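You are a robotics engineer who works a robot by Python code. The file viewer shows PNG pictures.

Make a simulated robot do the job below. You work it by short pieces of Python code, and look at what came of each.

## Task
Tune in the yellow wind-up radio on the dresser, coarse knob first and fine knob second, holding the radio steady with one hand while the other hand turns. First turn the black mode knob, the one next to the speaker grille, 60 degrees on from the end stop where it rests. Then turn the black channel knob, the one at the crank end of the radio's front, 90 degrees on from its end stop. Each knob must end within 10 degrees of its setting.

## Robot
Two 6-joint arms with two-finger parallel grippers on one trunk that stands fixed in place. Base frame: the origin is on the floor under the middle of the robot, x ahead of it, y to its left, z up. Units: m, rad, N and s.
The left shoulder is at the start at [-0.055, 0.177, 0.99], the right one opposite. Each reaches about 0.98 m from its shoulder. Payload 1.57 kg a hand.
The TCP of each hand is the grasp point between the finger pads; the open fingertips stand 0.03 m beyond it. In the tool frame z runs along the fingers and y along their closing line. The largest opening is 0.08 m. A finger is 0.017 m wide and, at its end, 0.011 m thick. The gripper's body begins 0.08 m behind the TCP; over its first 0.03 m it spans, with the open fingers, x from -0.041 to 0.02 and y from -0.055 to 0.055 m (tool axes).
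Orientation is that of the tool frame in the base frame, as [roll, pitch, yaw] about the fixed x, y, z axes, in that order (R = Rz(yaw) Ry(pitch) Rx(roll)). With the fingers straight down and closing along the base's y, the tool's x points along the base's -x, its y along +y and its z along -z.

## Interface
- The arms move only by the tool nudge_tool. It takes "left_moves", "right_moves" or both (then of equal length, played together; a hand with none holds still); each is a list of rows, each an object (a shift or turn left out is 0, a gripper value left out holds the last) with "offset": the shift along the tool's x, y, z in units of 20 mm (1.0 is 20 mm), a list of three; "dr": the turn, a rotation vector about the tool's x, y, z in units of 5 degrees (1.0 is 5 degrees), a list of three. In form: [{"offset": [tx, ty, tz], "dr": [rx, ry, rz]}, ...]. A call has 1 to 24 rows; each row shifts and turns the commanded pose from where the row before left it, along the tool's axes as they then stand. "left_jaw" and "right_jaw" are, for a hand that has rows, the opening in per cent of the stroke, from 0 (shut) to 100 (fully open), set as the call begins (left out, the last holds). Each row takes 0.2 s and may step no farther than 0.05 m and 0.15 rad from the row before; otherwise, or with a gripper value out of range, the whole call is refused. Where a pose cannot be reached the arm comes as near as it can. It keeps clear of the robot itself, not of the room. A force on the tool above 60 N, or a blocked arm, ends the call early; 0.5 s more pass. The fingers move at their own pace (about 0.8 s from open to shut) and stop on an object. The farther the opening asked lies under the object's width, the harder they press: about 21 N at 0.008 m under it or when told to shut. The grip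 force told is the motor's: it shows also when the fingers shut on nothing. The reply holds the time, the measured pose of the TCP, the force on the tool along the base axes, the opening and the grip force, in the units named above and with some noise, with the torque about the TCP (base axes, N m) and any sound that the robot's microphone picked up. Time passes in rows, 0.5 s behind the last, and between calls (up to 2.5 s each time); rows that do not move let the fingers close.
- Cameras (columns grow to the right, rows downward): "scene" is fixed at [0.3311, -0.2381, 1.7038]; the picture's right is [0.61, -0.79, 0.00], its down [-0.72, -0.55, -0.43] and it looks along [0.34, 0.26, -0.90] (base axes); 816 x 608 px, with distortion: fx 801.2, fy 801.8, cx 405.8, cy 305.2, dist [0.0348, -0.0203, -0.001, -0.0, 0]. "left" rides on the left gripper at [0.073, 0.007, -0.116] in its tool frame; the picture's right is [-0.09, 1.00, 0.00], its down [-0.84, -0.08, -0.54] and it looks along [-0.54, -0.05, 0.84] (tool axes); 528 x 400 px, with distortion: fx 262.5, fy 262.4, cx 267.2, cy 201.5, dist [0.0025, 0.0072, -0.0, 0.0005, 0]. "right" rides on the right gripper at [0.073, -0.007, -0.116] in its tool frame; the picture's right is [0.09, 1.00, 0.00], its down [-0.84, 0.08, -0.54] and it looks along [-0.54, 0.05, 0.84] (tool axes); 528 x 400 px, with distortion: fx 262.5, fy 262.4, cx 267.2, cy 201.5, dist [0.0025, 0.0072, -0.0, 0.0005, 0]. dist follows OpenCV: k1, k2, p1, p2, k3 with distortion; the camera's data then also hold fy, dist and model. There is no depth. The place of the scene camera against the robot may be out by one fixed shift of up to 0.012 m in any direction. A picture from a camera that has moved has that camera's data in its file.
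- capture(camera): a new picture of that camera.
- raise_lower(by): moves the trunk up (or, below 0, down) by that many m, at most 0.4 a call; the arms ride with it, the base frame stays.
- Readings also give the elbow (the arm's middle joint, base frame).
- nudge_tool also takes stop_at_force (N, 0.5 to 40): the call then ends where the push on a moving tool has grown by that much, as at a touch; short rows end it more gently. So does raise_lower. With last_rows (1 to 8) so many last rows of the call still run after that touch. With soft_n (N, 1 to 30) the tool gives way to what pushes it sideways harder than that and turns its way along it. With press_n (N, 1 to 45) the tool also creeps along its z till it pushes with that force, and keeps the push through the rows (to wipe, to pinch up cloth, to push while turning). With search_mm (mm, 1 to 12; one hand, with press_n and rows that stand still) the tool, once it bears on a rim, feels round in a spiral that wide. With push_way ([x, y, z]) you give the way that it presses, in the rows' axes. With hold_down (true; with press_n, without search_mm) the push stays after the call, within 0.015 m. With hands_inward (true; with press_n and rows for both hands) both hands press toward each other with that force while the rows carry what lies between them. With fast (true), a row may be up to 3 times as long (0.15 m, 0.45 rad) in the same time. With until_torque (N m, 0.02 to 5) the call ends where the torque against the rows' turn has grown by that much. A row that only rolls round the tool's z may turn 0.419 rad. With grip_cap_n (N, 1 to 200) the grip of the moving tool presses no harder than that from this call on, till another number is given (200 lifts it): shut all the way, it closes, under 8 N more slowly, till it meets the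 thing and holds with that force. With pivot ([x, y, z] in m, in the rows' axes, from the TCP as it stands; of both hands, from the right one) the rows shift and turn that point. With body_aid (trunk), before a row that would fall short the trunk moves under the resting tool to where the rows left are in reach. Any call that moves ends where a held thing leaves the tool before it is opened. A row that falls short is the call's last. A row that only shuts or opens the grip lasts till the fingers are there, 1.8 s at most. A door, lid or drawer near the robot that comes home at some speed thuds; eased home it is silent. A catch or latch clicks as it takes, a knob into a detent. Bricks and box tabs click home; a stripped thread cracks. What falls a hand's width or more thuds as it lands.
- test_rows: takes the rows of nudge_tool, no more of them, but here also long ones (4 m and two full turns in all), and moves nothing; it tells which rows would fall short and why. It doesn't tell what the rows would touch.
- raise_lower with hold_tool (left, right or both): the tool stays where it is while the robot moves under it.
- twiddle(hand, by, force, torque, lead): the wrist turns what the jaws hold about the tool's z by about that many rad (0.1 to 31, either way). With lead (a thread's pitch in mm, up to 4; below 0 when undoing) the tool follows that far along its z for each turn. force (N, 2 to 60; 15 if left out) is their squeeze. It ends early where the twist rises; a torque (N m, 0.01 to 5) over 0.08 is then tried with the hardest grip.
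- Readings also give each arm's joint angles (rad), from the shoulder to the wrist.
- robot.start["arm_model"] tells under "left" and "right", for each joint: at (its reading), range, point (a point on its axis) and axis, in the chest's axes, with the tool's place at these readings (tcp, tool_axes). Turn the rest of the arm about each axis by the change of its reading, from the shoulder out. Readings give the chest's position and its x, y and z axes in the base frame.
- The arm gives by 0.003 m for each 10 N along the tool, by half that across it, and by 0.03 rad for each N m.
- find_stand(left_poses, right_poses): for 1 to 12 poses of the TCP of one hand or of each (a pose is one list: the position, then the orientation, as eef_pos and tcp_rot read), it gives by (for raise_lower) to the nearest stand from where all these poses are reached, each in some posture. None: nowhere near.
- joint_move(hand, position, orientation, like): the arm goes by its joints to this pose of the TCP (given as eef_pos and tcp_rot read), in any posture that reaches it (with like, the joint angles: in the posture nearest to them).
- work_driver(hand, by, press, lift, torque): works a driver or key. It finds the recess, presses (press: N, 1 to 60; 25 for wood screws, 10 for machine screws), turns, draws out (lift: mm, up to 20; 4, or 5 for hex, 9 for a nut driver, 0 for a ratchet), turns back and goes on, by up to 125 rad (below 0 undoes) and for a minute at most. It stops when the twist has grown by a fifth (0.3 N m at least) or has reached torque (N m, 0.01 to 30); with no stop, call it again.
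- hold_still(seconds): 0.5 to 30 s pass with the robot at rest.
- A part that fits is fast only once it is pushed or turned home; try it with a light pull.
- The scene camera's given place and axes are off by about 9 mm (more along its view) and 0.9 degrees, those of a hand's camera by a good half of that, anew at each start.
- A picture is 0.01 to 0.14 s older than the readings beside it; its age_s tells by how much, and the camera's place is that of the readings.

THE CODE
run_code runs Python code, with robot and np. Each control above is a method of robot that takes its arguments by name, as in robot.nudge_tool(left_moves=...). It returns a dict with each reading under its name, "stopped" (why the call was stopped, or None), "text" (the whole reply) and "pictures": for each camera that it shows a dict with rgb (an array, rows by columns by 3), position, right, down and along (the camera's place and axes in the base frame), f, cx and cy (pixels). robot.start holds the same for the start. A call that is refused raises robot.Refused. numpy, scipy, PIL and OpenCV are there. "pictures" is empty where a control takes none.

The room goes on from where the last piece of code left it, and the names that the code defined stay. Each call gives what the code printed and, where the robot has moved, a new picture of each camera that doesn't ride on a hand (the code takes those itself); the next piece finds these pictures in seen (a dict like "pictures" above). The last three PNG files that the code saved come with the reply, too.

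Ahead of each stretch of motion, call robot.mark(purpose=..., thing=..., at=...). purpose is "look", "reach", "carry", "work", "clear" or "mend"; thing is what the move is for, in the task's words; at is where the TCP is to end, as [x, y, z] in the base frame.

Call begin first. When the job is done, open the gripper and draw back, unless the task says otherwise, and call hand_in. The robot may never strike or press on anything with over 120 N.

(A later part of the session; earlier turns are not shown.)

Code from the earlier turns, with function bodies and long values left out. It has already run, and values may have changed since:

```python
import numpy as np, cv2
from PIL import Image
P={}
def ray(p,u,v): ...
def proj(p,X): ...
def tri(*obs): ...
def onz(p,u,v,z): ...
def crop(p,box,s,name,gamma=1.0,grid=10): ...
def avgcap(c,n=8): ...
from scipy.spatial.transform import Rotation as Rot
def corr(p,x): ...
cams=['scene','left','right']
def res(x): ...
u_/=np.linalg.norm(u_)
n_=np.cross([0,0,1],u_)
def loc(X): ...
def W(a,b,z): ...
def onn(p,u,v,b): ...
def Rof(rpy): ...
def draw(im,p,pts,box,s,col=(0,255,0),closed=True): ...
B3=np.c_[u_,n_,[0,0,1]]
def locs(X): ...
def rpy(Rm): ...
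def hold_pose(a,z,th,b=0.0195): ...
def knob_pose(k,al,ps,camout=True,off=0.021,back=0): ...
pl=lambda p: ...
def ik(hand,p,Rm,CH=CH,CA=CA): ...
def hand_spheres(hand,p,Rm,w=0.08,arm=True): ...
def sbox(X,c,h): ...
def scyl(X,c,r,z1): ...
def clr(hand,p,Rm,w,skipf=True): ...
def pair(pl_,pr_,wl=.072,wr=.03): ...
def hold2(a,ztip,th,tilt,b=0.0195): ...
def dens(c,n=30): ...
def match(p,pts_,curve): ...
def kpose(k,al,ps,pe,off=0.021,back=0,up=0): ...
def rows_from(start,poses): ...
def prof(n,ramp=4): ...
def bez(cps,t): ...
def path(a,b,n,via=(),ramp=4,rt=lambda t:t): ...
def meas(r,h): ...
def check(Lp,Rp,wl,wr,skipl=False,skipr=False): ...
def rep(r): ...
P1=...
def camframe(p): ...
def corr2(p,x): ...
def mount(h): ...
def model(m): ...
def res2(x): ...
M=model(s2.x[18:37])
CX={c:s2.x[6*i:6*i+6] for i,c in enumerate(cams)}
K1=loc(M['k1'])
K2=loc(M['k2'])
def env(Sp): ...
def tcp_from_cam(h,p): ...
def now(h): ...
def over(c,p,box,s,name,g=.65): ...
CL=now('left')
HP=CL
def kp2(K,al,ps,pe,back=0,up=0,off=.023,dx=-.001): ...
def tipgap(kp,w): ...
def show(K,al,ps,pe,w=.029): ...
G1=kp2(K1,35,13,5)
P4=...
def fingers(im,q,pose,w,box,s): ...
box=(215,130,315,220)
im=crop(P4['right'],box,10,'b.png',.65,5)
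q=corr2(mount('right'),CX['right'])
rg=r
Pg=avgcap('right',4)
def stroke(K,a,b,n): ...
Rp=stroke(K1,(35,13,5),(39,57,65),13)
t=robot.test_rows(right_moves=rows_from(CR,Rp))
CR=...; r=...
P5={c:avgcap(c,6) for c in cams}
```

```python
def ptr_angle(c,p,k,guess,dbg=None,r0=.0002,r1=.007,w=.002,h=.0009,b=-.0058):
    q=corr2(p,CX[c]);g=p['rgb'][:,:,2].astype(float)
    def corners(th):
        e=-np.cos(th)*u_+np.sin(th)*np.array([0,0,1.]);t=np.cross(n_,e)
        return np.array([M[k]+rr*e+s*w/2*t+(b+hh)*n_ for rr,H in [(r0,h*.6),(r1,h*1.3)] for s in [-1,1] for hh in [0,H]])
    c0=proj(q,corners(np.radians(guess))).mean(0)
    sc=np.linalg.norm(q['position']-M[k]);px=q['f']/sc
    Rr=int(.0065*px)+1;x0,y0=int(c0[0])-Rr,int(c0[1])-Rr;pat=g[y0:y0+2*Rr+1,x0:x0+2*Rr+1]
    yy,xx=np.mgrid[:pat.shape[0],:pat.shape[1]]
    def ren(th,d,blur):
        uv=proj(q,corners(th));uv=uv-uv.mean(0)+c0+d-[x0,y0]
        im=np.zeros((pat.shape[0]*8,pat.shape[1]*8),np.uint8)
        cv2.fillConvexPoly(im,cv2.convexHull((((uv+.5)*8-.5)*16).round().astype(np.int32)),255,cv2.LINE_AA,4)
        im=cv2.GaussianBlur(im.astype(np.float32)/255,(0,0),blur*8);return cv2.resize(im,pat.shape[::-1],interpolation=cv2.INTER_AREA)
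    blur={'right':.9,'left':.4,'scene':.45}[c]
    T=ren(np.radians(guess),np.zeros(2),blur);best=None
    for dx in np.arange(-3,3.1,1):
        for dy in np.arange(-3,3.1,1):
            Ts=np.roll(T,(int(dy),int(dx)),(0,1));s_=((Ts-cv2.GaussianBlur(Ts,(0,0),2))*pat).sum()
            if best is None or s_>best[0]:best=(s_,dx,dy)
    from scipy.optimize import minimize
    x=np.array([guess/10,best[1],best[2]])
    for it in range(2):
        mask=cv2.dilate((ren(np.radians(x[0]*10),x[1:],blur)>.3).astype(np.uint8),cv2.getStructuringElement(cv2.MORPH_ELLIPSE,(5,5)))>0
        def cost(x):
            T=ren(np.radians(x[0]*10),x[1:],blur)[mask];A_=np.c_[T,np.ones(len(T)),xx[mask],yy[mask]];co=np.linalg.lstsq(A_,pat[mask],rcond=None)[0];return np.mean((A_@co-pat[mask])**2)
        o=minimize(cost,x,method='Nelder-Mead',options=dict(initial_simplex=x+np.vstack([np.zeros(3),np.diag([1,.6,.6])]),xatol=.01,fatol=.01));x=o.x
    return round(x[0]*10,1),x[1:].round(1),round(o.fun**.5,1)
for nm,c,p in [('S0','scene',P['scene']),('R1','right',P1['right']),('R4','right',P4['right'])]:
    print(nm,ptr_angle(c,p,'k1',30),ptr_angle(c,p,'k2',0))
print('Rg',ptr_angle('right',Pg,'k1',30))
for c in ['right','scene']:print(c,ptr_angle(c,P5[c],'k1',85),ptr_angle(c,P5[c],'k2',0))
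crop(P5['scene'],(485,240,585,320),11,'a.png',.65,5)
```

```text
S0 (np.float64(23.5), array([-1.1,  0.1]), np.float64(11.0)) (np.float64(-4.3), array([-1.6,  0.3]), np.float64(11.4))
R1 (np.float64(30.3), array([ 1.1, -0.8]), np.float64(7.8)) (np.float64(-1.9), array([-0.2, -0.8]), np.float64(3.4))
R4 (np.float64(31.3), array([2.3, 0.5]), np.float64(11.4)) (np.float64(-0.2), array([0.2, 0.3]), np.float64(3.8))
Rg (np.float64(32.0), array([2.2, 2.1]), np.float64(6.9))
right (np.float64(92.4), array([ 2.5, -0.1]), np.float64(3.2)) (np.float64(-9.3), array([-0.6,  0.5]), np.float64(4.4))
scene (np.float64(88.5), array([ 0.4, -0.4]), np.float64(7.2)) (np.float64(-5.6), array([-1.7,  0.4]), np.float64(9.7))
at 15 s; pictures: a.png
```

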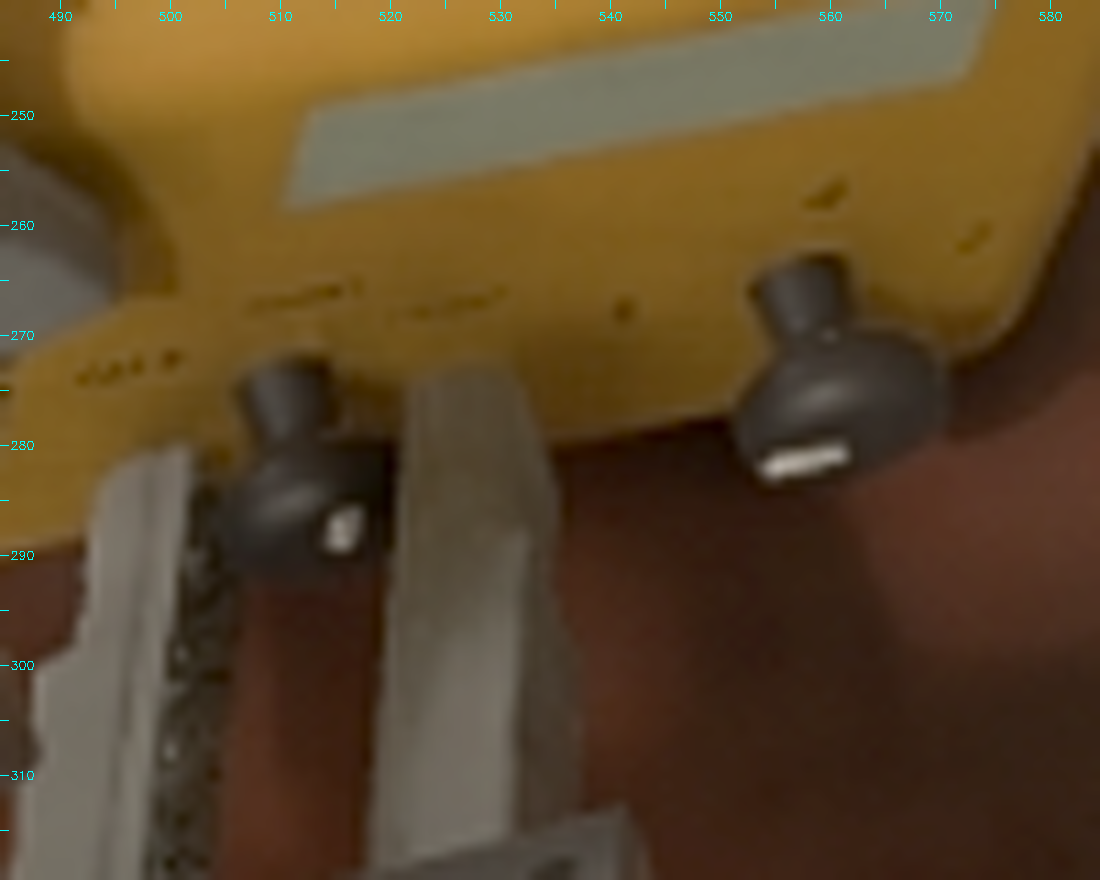

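```python
def knobgap(kp,w):
    Sp,tg,_=hand_spheres('right',*kp,w,False);X=locs(Sp[:,:3]);o=[]
    for K in [K1,K2]:
        D=X-K;q=np.c_[np.maximum(np.hypot(D[:,0],D[:,2])-.0055,0),D[:,1]];o.append(round(float((np.linalg.norm(q,axis=1)-.0053-Sp[:,3]).min()),4))
    return o
def kp3(K,*a,**k): return kp2(K,*a,off=.0235,dx=-.002,**k)
def stroke(K,a,b,n):
    a,b=np.array(a,float),np.array(b,float);return [kp3(K,*(a+(b-a)*t)) for t in prof(n,3)]
A1,B1=(41,13,2),(46,38,52)
G2=kp3(K2,*A1)
sm=lambda t:float(np.clip((t-.05)/.85,0,1))
Rp=path(CR,G2,16,via=[CR[0]-.04*CR[1][:,2],G2[0]-.05*G2[1][:,2]+[0,0,.002],G2[0]-.025*G2[1][:,2]],ramp=3,rt=sm)
check([HP],Rp,.073,.03,True,False);print([knobgap(k,.03) for k in Rp])
St=stroke(K2,A1,B1,13);check([HP],St,.073,.021,True,True);print([tipgap(k,.021) for k in St],tipgap(St[0],.03),tipgap(St[-1],.029))
print(robot.test_rows(right_moves=rows_from(CR,Rp+St[2::2]))['text'])
box=(310,85,410,185);im=crop(P5['left'],box,9,'a.png',.65,5);q=corr2(P5['left'],CX['left']);fingers(im,q,CR,.0213,box,9);Image.fromarray(im).save('a.png')
```

```text
0 L blender (0.021, 'body') 0.621 | R radio (0.007, 'finger') vest 0.017 [ 36. 119.  44.  35.  97.] | (0.033, 'body', 'cam')
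1 L blender (0.021, 'body') 0.621 | R radio (0.013, 'finger') vest 0.019 [ 35. 119.  43.  34.  96.] | (0.036, 'finger', 'finger')
2 L blender (0.021, 'body') 0.621 | R radio (0.02, 'finger') vest 0.022 [ 34. 121.  42.  32.  92.] | (0.04, 'finger', 'finger')
3 L blender (0.021, 'body') 0.621 | R vest (0.021, 'body') vest 0.021 [ 33. 122.  42.  29.  88.] | (0.044, 'finger', 'finger')
4 L blender (0.021, 'body') 0.621 | R vest (0.02, 'body') vest 0.02 [ 33. 123.  41.  27.  83.] | (0.049, 'finger', 'finger')
5 L blender (0.021, 'body') 0.621 | R vest (0.018, 'body') vest 0.018 [ 33. 125.  42.  24.  78.] | (0.053, 'finger', 'finger')
6 L blender (0.021, 'body') 0.621 | R vest (0.017, 'body') vest 0.017 [ 34. 126.  42.  21.  72.] | (0.056, 'finger', 'finger')
7 L blender (0.021, 'body') 0.621 | R vest (0.016, 'body') vest 0.016 [ 35. 127.  44.  19.  66.] | (0.058, 'finger', 'finger')
8 L blender (0.021, 'body') 0.621 | R vest (0.016, 'body') vest 0.016 [ 36. 128.  47.  17.  59.] | (0.059, 'finger', 'finger')
9 L blender (0.021, 'body') 0.621 | R vest (0.016, 'body') vest 0.016 [ 38. 130.  51.  14.  50.] | (0.06, 'finger', 'finger')
10 L blender (0.021, 'body') 0.621 | R vest (0.016, 'body') vest 0.016 [ 40. 130.  57.  12.  39.] | (0.059, 'finger', 'finger')
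11 L blender (0.021, 'body') 0.621 | R dresser (0.016, 'finger') vest 0.017 [ 41. 131.  67.  11.  25.] | (0.058, 'finger', 'finger')
12 L blender (0.021, 'body') 0.621 | R dresser (0.014, 'body') vest 0.018 [ 43. 132.  79.  10.   8.] | (0.057, 'finger', 'finger')
13 L blender (0.021, 'body') 0.621 | R dresser (0.01, 'body') vest 0.019 [ 45. 132.  88.   9.  -4.] | (0.056, 'finger', 'finger')
14 L blender (0.021, 'body') 0.621 | R radio (0.006, 'finger') vest 0.018 [ 45. 131.  88.   9.  -4.] | (0.056, 'finger', 'finger')
15 L blender (0.021, 'body') 0.621 | R radio (0.004, 'finger') vest 0.018 [ 46. 131.  88.   9.  -4.] | (0.056, 'finger', 'finger')
[[0.0039, 0.0203], [0.0046, 0.0238], [0.0064, 0.028], [0.0084, 0.0307], [0.0104, 0.0318], [0.0124, 0.0315], [0.0139, 0.03], [0.0149, 0.0275], [0.0166, 0.0243], [0.0192, 0.0202], [0.0227, 0.0157], [0.0254, 0.0113], [0.0278, 0.0075], [0.0293, 0.0047], [0.0291, 0.0039], [0.0286, 0.0038]]
0 L blender (0.021, 'body') 0.621 | R dresser (0.01, 'body') vest 0.018 [ 45. 130.  85.   9.   1.] | (0.058, 'finger', 'finger')
1 L blender (0.021, 'body') 0.621 | R dresser (0.013, 'body') vest 0.017 [ 45. 130.  78.   9.  10.] | (0.059, 'finger', 'finger')
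2 L blender (0.021, 'body') 0.621 | R dresser (0.015, 'body') vest 0.016 [ 44. 129.  68.   9.  25.] | (0.059, 'finger', 'finger')
3 L blender (0.021, 'body') 0.621 | R vest (0.014, 'body') vest 0.014 [ 44. 128.  59.  10.  38.] | (0.053, 'finger', 'cam')
4 L blender (0.021, 'body') 0.621 | R vest (0.013, 'body') vest 0.013 [ 43. 127.  52.  11.  50.] | (0.046, 'finger', 'cam')
5 L blender (0.021, 'body') 0.621 | R vest (0.012, 'body') vest 0.012 [ 43. 126.  45.  12.  61.] | (0.04, 'finger', 'cam')
6 L blender (0.021, 'body') 0.621 | R vest (0.011, 'body') vest 0.011 [ 42. 125.  40.  13.  71.] | (0.034, 'finger', 'cam')
7 L blender (0.021, 'body') 0.621 | R vest (0.011, 'body') vest 0.011 [ 42. 124.  36.  14.  80.] | (0.028, 'finger', 'cam')
8 L blender (0.021, 'body') 0.621 | R vest (0.01, 'body') vest 0.01 [ 41. 123.  33.  16.  88.] | (0.023, 'finger', 'cam')
9 L blender (0.021, 'body') 0.621 | R vest (0.01, 'body') vest 0.01 [ 41. 122.  31.  17.  95.] | (0.02, 'finger', 'cam')
10 L blender (0.021, 'body') 0.621 | R vest (0.01, 'body') vest 0.01 [ 40. 121.  29.  19. 101.] | (0.019, 'finger', 'cam')
11 L blender (0.021, 'body') 0.621 | R vest (0.01, 'body') vest 0.01 [ 40. 120.  28.  20. 106.] | (0.018, 'finger', 'cam')
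12 L blender (0.021, 'body') 0.621 | R vest (0.01, 'body') vest 0.01 [ 40. 120.  27.  21. 108.] | (0.018, 'finger', 'cam')
[0.0027, 0.0031, 0.0038, 0.0045, 0.0052, 0.0058, 0.005, 0.0041, 0.0033, 0.0025, 0.0017, 0.0012, 0.0009] 0.002 -0.0
every row is in reach
at 15 s; pictures: scene, a.png
```

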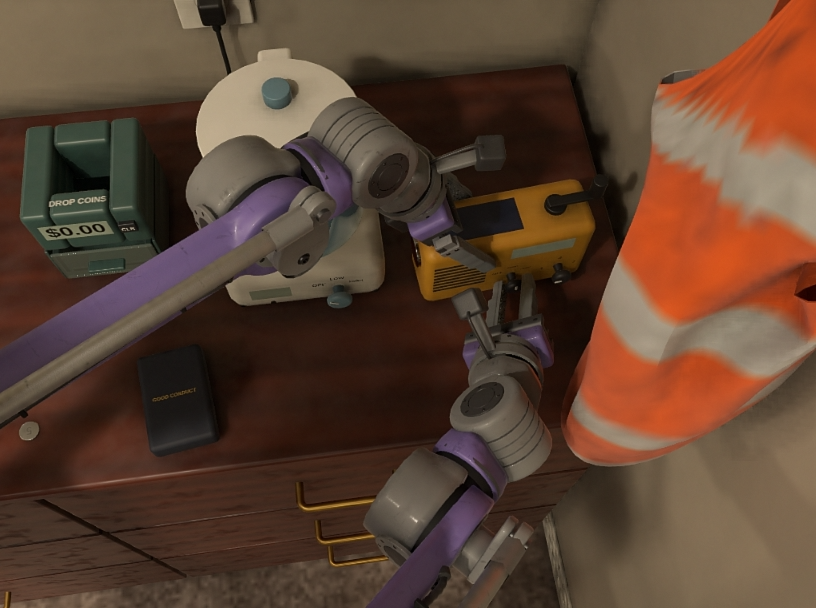

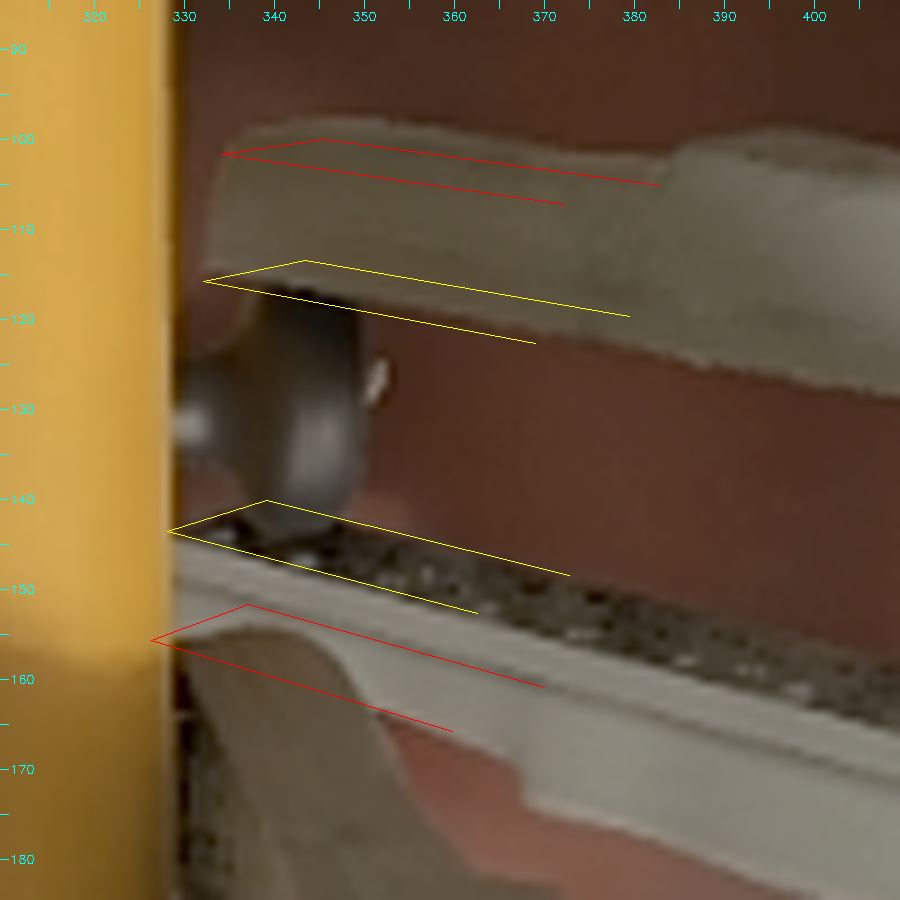

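```python
def sph_over(p,pose,w,box,s,name):
    im=crop(p,box,s,name,.55,0);q=corr2(p,CX['scene']);Sp,tg,_=hand_spheres('right',*pose,w)
    uv=proj(q,Sp[:,:3]);m=np.zeros(im.shape[:2],np.uint8)
    for c,sp in zip(uv,Sp): cv2.circle(m,tuple(((c-box[:2]+.5)*s).round().astype(int)),int(sp[3]*q['f']/((sp[:3]-q['position'])@q['along'])*s),255,-1)
    cv2.drawContours(im,cv2.findContours(m,cv2.RETR_LIST,cv2.CHAIN_APPROX_NONE)[0],-1,(0,255,0),1);Image.fromarray(im).save(name)
sph_over(P4['scene'],G1,.03,(300,250,640,608),3,'a.png');sph_over(P5['scene'],CR,.0213,(330,250,640,608),3,'b.png')
crop(P5['right'],(0,0,528,400),2,'c.png',.6,20)
```

```text
at 15 s; pictures: a.png, b.png, c.png
```

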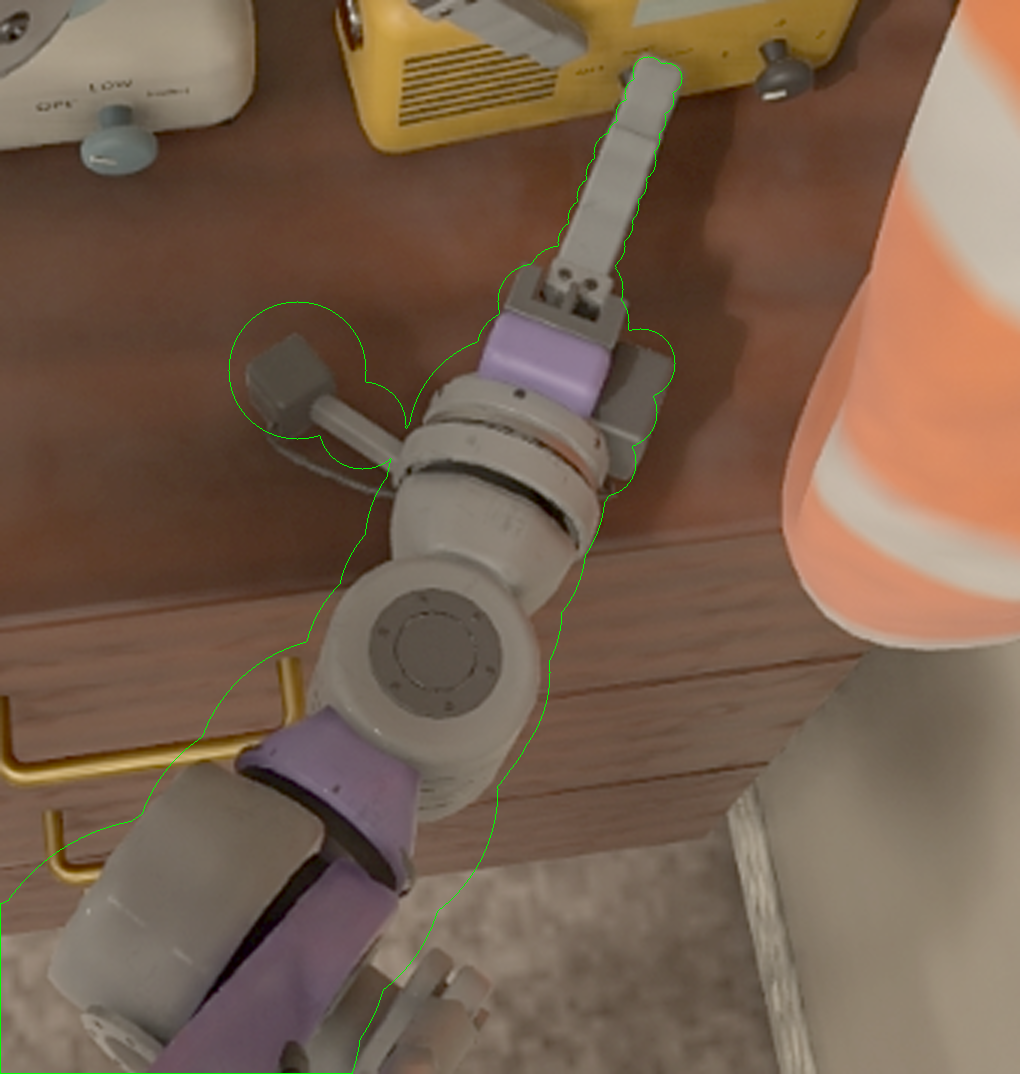

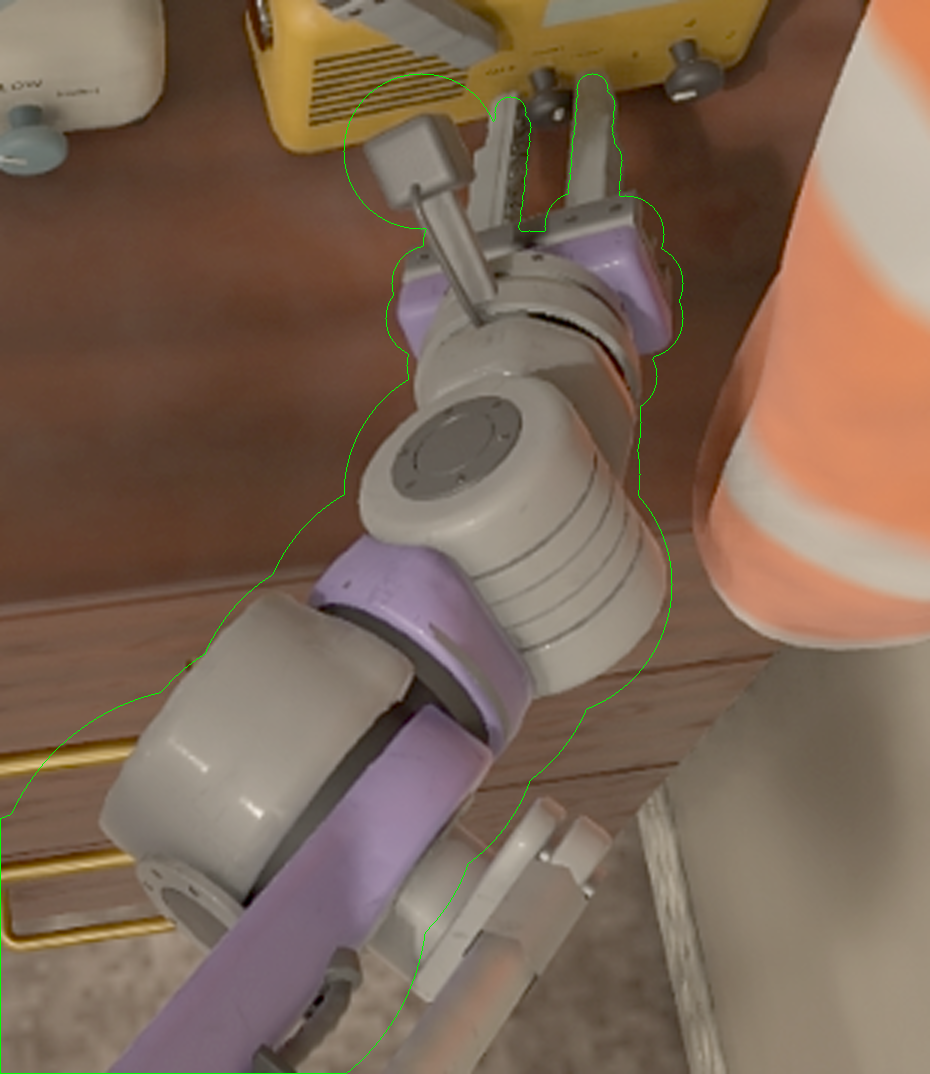

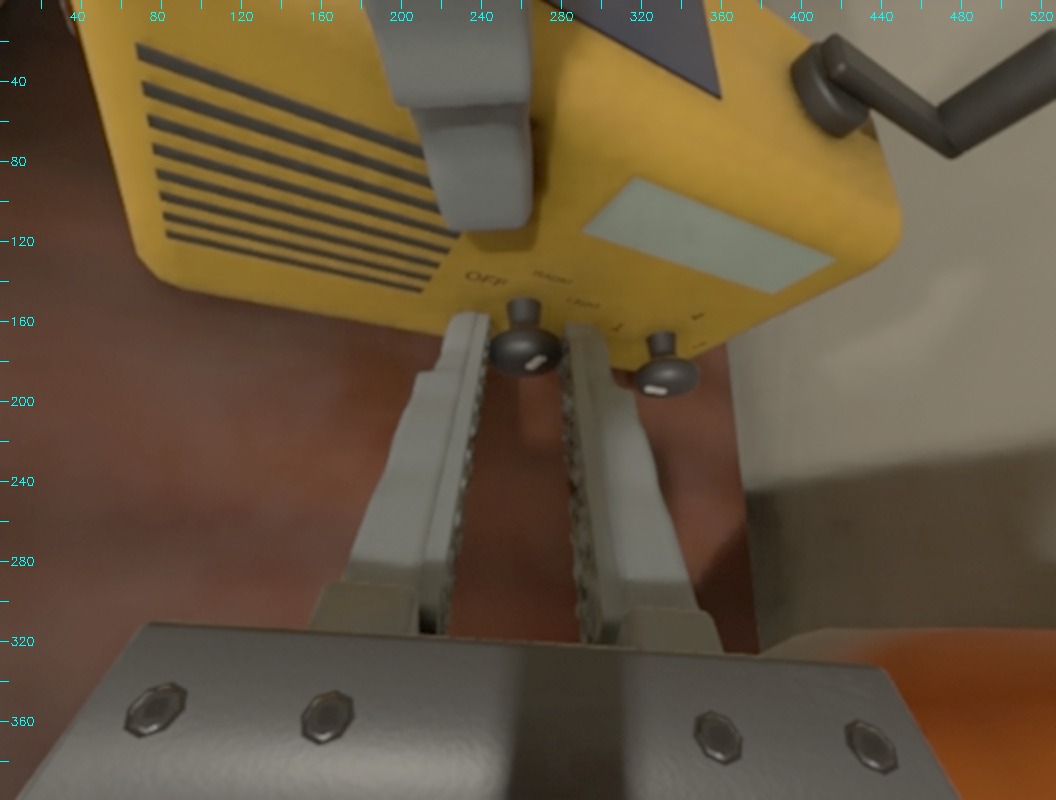

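```python
A1,B1=(42,13,2),(48,39,52)
G2=kp3(K2,*A1)
Rp=path(CR,G2,15,via=[CR[0]-.04*CR[1][:,2],G2[0]-.05*G2[1][:,2]+[0,0,.002],G2[0]-.025*G2[1][:,2]],ramp=3,rt=lambda t:t)
print([knobgap(k,.03) for k in Rp],[clr('right',*k,.03)[0]['vest'][0] for k in Rp])
robot.mark(purpose='clear',thing='black mode knob',at=[float(v) for v in CR[0]])
r=robot.nudge_tool(right_moves=rows_from(CR,[CR]),right_jaw=37);print(r['right_grip_width'])
assert r['right_grip_width']>.027
robot.mark(purpose='reach',thing='black channel knob',at=[float(v) for v in G2[0]])
r=robot.nudge_tool(right_moves=rows_from(CR,Rp));CR=G2;rep(r)
P6={c:avgcap(c,6) for c in cams}
box=(300,10,420,170);im=crop(P6['left'],box,7,'a.png',.65,5);q=corr2(P6['left'],CX['left']);fingers(im,q,CR,.03,box,7);Image.fromarray(im).save('a.png')
box=(200,80,330,220);im=crop(P6['right'],box,8,'b.png',.65,5)
q=corr2(mount('right'),CX['right']);draw(im,q,np.array([[.002,-.0107,.0235],[.002,.0107,.0235]]),box,8);Image.fromarray(im).save('b.png')
for c in ['right']:print(c,ptr_angle(c,P6[c],'k1',90),ptr_angle(c,P6[c],'k2',0))
print(ptr_angle('scene',P6['scene'],'k1',90))
```

```text
[[0.0036, 0.0204], [0.0041, 0.0243], [0.0064, 0.0288], [0.0088, 0.0313], [0.0109, 0.0319], [0.0127, 0.031], [0.0138, 0.0287], [0.0148, 0.0254], [0.0168, 0.0211], [0.0198, 0.0162], [0.0228, 0.0111], [0.0253, 0.0067], [0.0273, 0.0039], [0.028, 0.0036], [0.0281, 0.0038]] [0.02, 0.025, 0.023, 0.022, 0.02, 0.019, 0.017, 0.016, 0.016, 0.016, 0.016, 0.018, 0.02, 0.02, 0.02]
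0.0291
stopped None
left loc [0.0377 0.0145 0.9745] err mm [0.1727 0.076  0.1951] deg [-0.0653 -0.0891 -0.194 ] F [0.7168 0.0791 2.6   ] T [-0.0766 -0.0643 -0.15  ] w 0.0733 13.7
right loc [ 0.1269 -0.0537  0.9052] err mm [ 0.6955 -0.8032 -0.9522] deg [-0.225  -0.0381 -0.2727] F [-0.8576 -0.0667  0.6   ] T [-0.0269  0.0166  0.03  ] w 0.0291 0.1
['time: 19.2', "right joints allow a turn about the tool's z of: [2.967, -2.967]", 'trunk travel left (down, up): [-0.273, 0.055]', 'chest position: [-0.0851, -0.0005, 0.9942]', 'chest axes: [[0.9896, 0.0, -0.1436], [0.0, 1.0, -0.0001], [0.1436, 0.0001, 0.9896]]']
right (np.float64(90.8), array([5.2, 5. ]), np.float64(10.9)) (np.float64(0.3), array([0.2, 1.5]), np.float64(3.1))
(np.float64(92.2), array([ 0.4, -0.8]), np.float64(9.1))
at 19 s; pictures: scene, a.png, b.png
```

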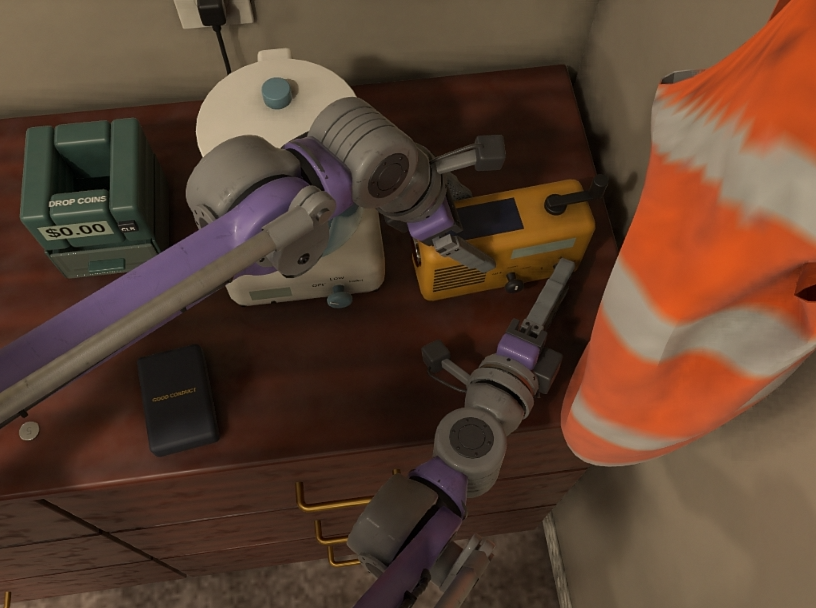

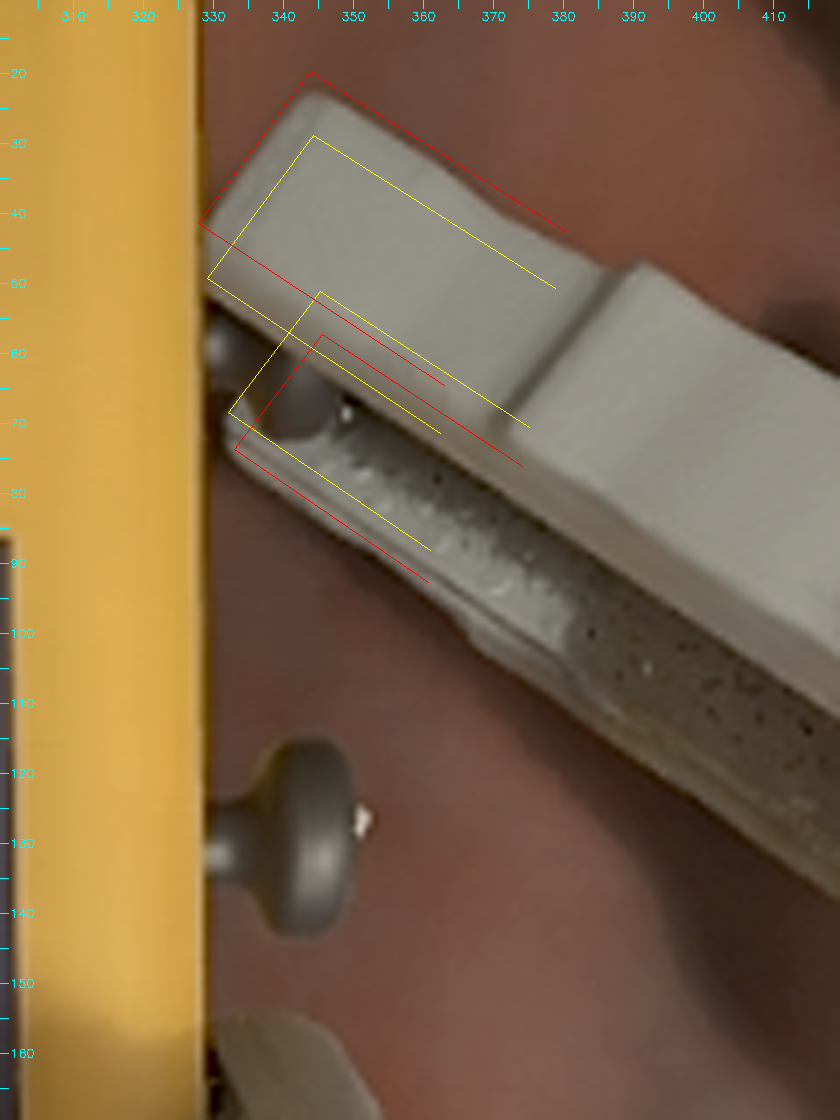

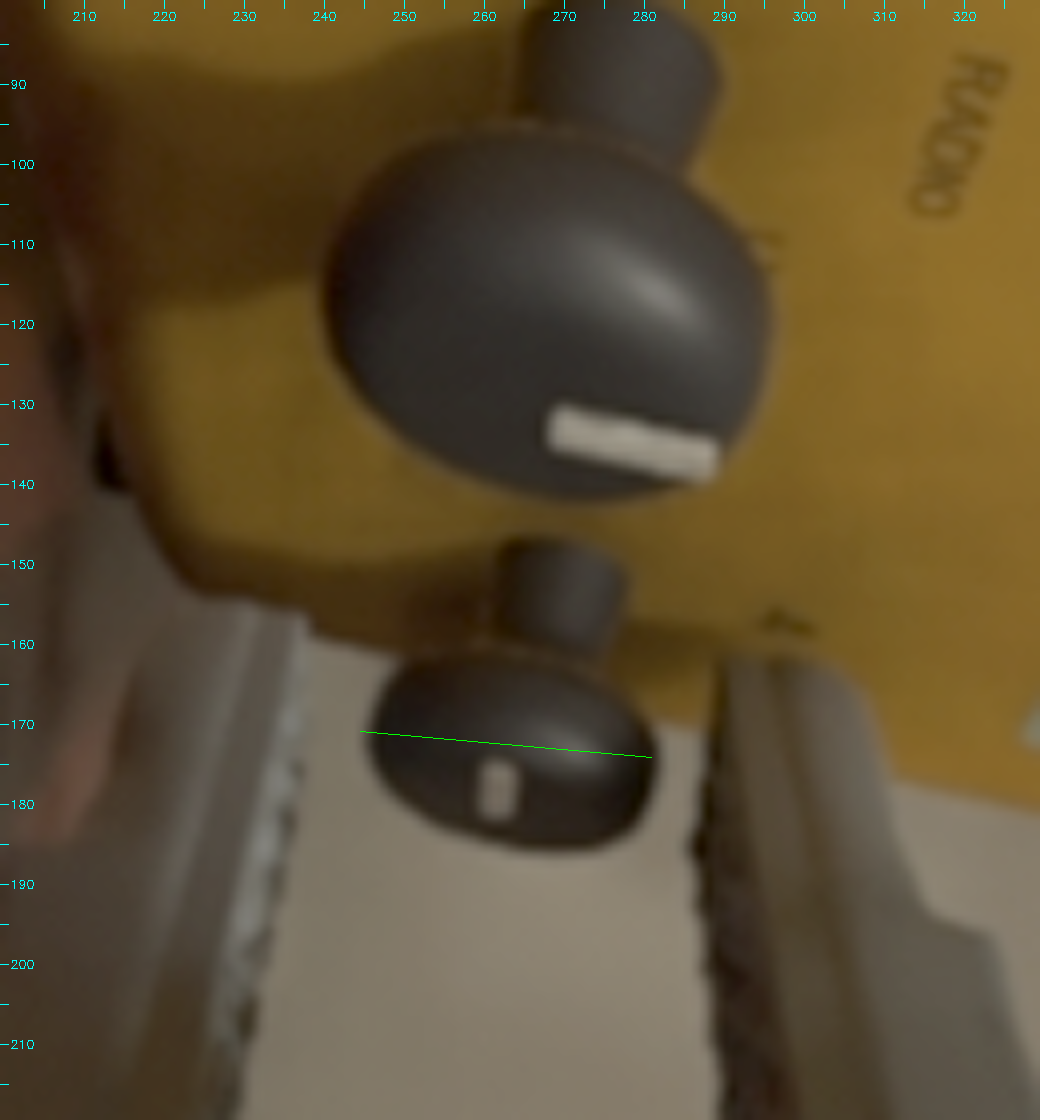

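```python
CR=(G2[0]+.0005*n_-np.array([0,0,.0004]),G2[1])
r=robot.nudge_tool(right_moves=rows_from(CR,[G2,G2]),right_jaw=0);CR=G2;rep(r);rg=r
Pg2=avgcap('right',4)
Rp=stroke(K2,A1,B1,12)
print([clr('right',*k,.021)[0]['vest'][0] for k in Rp],[pair(HP,k)[0] for k in Rp])
t=robot.test_rows(right_moves=rows_from(CR,Rp));print(t['text'])
if t['text'].startswith('every') and .016<r['right_grip_width']<.024 and r['right_gripper_force']>8:
    robot.mark(purpose='work',thing='black channel knob',at=[float(v) for v in Rp[-1][0]])
    r=robot.nudge_tool(right_moves=rows_from(CR,Rp),stop_at_force=12)
    CR=Rp[-1];rep(r)
    print('turned',np.degrees(Rot.from_matrix(meas(r,'right')[1]@meas(rg,'right')[1].T).as_rotvec())@B3)
P7={c:avgcap(c,6) for c in cams}
over('left',P7['left'],(200,0,460,290),4,'a.png');over('right',P7['right'],(130,60,370,260),5,'b.png')
print(ptr_angle('right',Pg2,'k2',0),ptr_angle('right',P7['right'],'k2',50))
```

```text
stopped None
left loc [0.0377 0.0145 0.9745] err mm [0.1727 0.076  0.1951] deg [-0.0652 -0.0892 -0.0794] F [1.4434 1.08   2.4   ] T [-0.133  -0.0593 -0.14  ] w 0.0733 13.8
right loc [ 0.1254 -0.0528  0.9062] err mm [-0.78    0.1781  0.0478] deg [-0.225  -0.0382 -0.2154] F [-2.3678 -0.2891 -1.    ] T [0.0358 0.004  0.05  ] w 0.0211 12.4
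['time: 20.4', "right joints allow a turn about the tool's z of: [2.967, -2.967]", 'trunk travel left (down, up): [-0.273, 0.055]', 'chest position: [-0.0852, -0.0004, 0.9942]', 'chest axes: [[0.9897, 0.0, -0.1435], [0.0, 1.0, -0.0002], [0.1435, 0.0002, 0.9897]]']
[0.02, 0.019, 0.018, 0.017, 0.016, 0.015, 0.014, 0.013, 0.013, 0.013, 0.013, 0.013] [0.056, 0.057, 0.057, 0.049, 0.041, 0.034, 0.026, 0.02, 0.015, 0.014, 0.013, 0.013]
every row is in reach
stopped None
left loc [0.0375 0.0147 0.9745] err mm [-0.02    0.3059  0.1951] deg [-0.2138 -0.0903  0.0637] F [-0.042   1.1394  4.3   ] T [-0.2237 -0.1223  0.01  ] w 0.0732 14.2
right loc [ 0.127  -0.0514  0.9125] err mm [ 0.0218 -0.1015  0.3674] deg [-0.448   0.0988 -0.4635] F [-1.4262 -2.5012 -4.5   ] T [-0.1065  0.0803 -0.02  ] w 0.0208 11.6
['time: 23.2', "right joints allow a turn about the tool's z of: [1.047, -4.887]", 'trunk travel left (down, up): [-0.273, 0.055]', 'chest position: [-0.085, -0.0004, 0.9942]', 'chest axes: [[0.9896, -0.0001, -0.1437], [0.0, 1.0, -0.0002], [0.1437, 0.0002, 0.9896]]']
turned [ 19.4184  49.3492 -16.6048]
(np.float64(0.7), array([ 0.3, -0. ]), np.float64(2.1)) (np.float64(44.3), array([ 1.5, -2. ]), np.float64(3.6))
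at 23 s; pictures: scene, a.png, b.png
```

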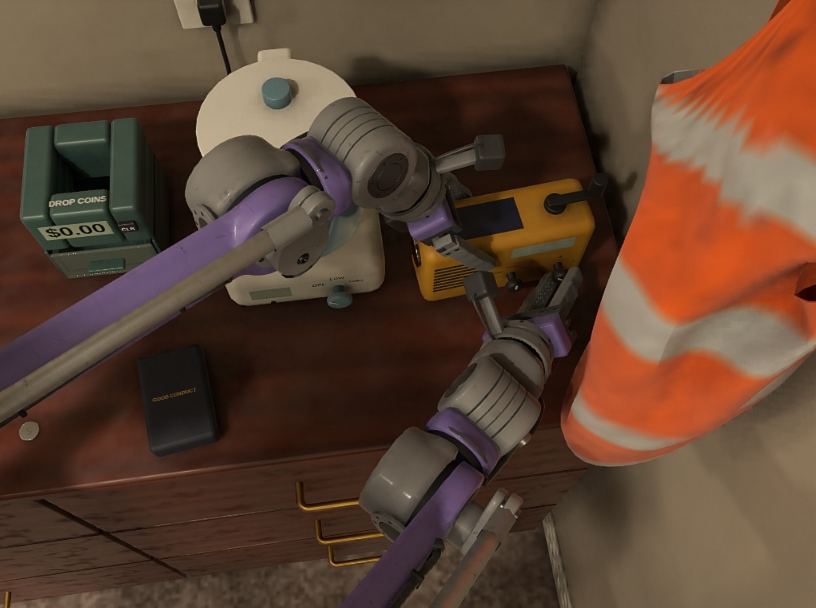

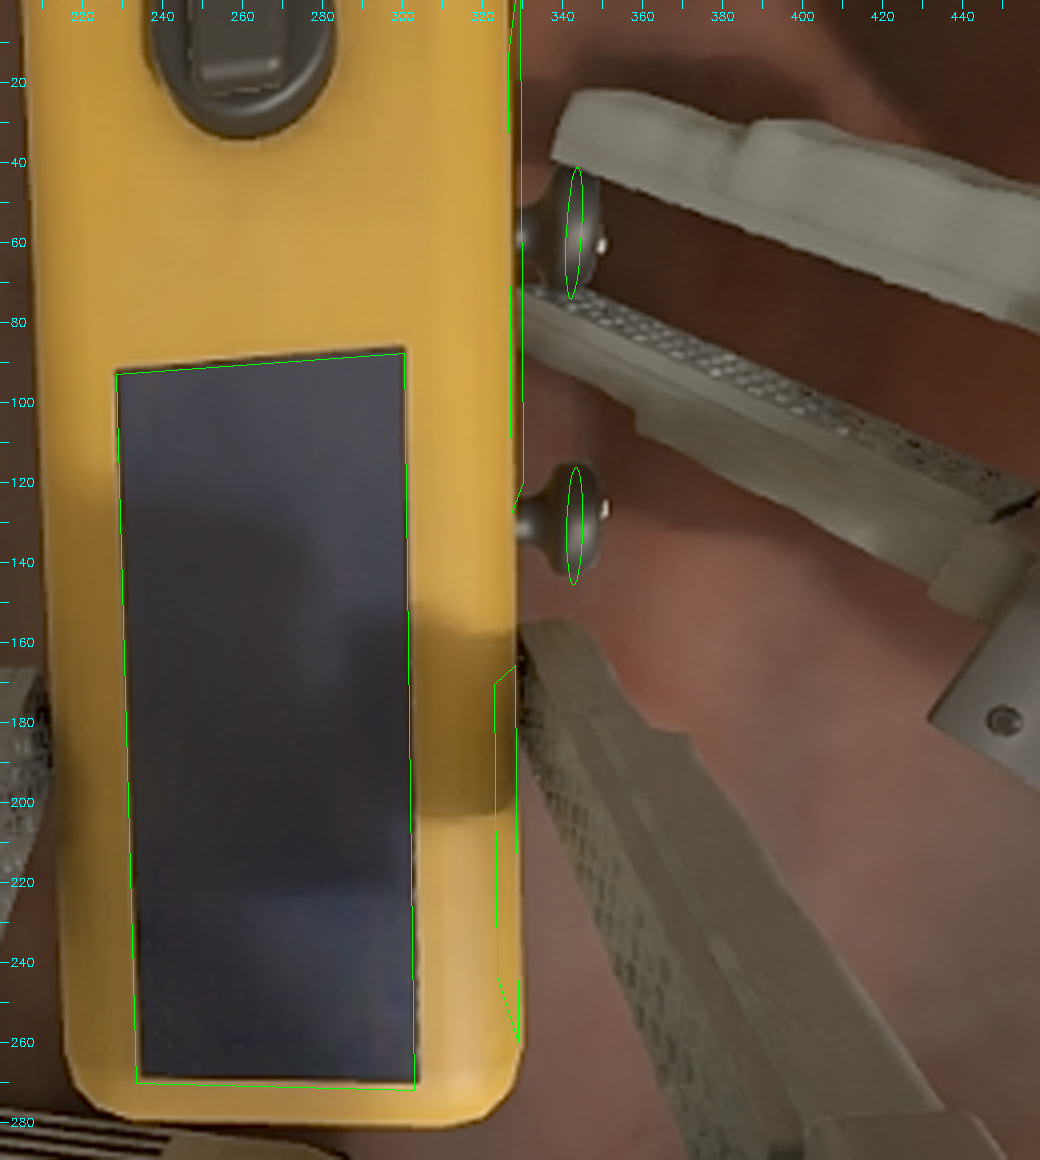

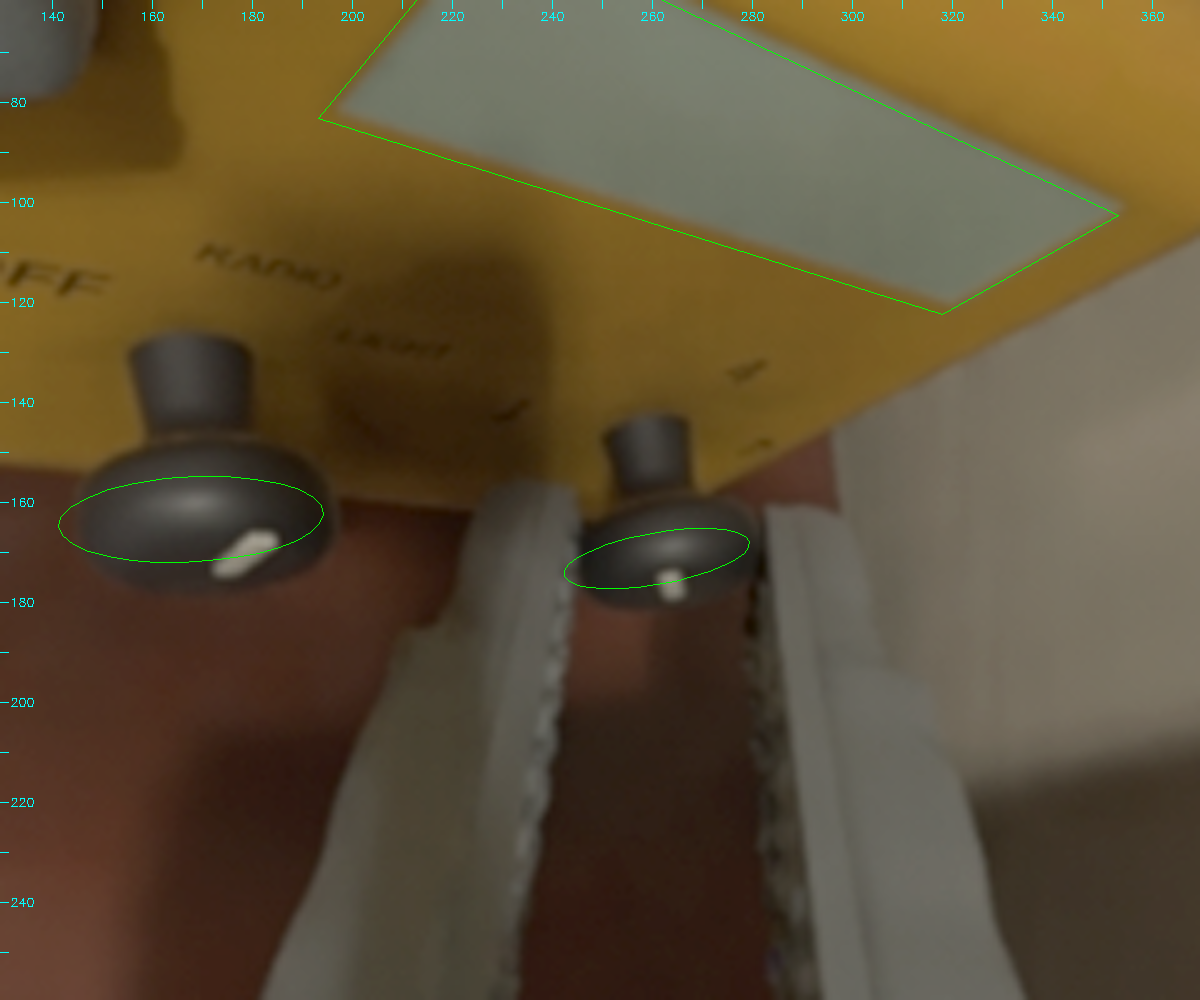

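```python
A2=(42,13,4)
G3=kp3(K2,*A2)
robot.mark(purpose='work',thing='black channel knob',at=[float(v) for v in G3[0]])
r=robot.nudge_tool(right_moves=rows_from(CR,[CR]),right_jaw=39);rep(r)
assert r['right_grip_width']>.027
a,b=np.array(B1,float),np.array(A2,float)
Rp=[kp3(K2,*(a+(b-a)*t)) for t in prof(10,3)]
r=robot.nudge_tool(right_moves=rows_from(CR,Rp));CR=G3;rep(r)
P8={c:avgcap(c,6) for c in cams}
box=(300,10,420,170);im=crop(P8['left'],box,7,'a.png',.65,5);q=corr2(P8['left'],CX['left']);fingers(im,q,CR,.031,box,7);Image.fromarray(im).save('a.png')
box=(200,80,330,220);im=crop(P8['right'],box,8,'b.png',.65,5)
q=corr2(mount('right'),CX['right']);draw(im,q,np.array([[.002,-.0107,.0235],[.002,.0107,.0235]]),box,8);Image.fromarray(im).save('b.png')
for c in ['right']:print(c,ptr_angle(c,P8[c],'k1',90),ptr_angle(c,P8[c],'k2',48))
```

```text
stopped None
left loc [0.0375 0.0144 0.9745] err mm [-0.0448  0.0241  0.1951] deg [-0.0151 -0.1463  0.1784] F [-0.299   1.4459  3.4   ] T [-0.0932 -0.0912  0.05  ] w 0.0732 14.4
right loc [ 0.1269 -0.0514  0.9126] err mm [-0.1191 -0.0892  0.4674] deg [-0.4109  0.1607 -0.4834] F [0.1261 0.6278 0.6   ] T [-0.0064  0.0077 -0.03  ] w 0.0307 0.0
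['time: 24.6', "right joints allow a turn about the tool's z of: [1.047, -4.887]", 'trunk travel left (down, up): [-0.273, 0.055]', 'chest position: [-0.0852, -0.0005, 0.9942]', 'chest axes: [[0.9897, 0.0, -0.1435], [0.0, 1.0, -0.0001], [0.1435, 0.0001, 0.9897]]']
stopped None
left loc [0.0375 0.0144 0.9745] err mm [-0.0448  0.0241  0.1951] deg [-0.0151 -0.1463  0.1784] F [0.4301 1.6658 4.3   ] T [-0.1149 -0.0964  0.09  ] w 0.0732 13.6
right loc [ 0.1255 -0.0557  0.9071] err mm [-0.6764 -2.7267  1.0383] deg [-0.241   0.3325 -0.2797] F [-0.6797  0.3436 -0.4   ] T [-0.0218 -0.0052 -0.01  ] w 0.0307 0.0
['time: 27.0', "right joints allow a turn about the tool's z of: [2.967, -2.967]", 'trunk travel left (down, up): [-0.273, 0.055]', 'chest position: [-0.0852, -0.0005, 0.9942]', 'chest axes: [[0.9897, 0.0, -0.1435], [0.0, 1.0, -0.0001], [0.1435, 0.0001, 0.9897]]']
right (np.float64(96.5), array([6.5, 3.9]), np.float64(6.6)) (np.float64(49.2), array([3.3, 1. ]), np.float64(5.0))
at 27 s; pictures: scene, a.png, b.png
```

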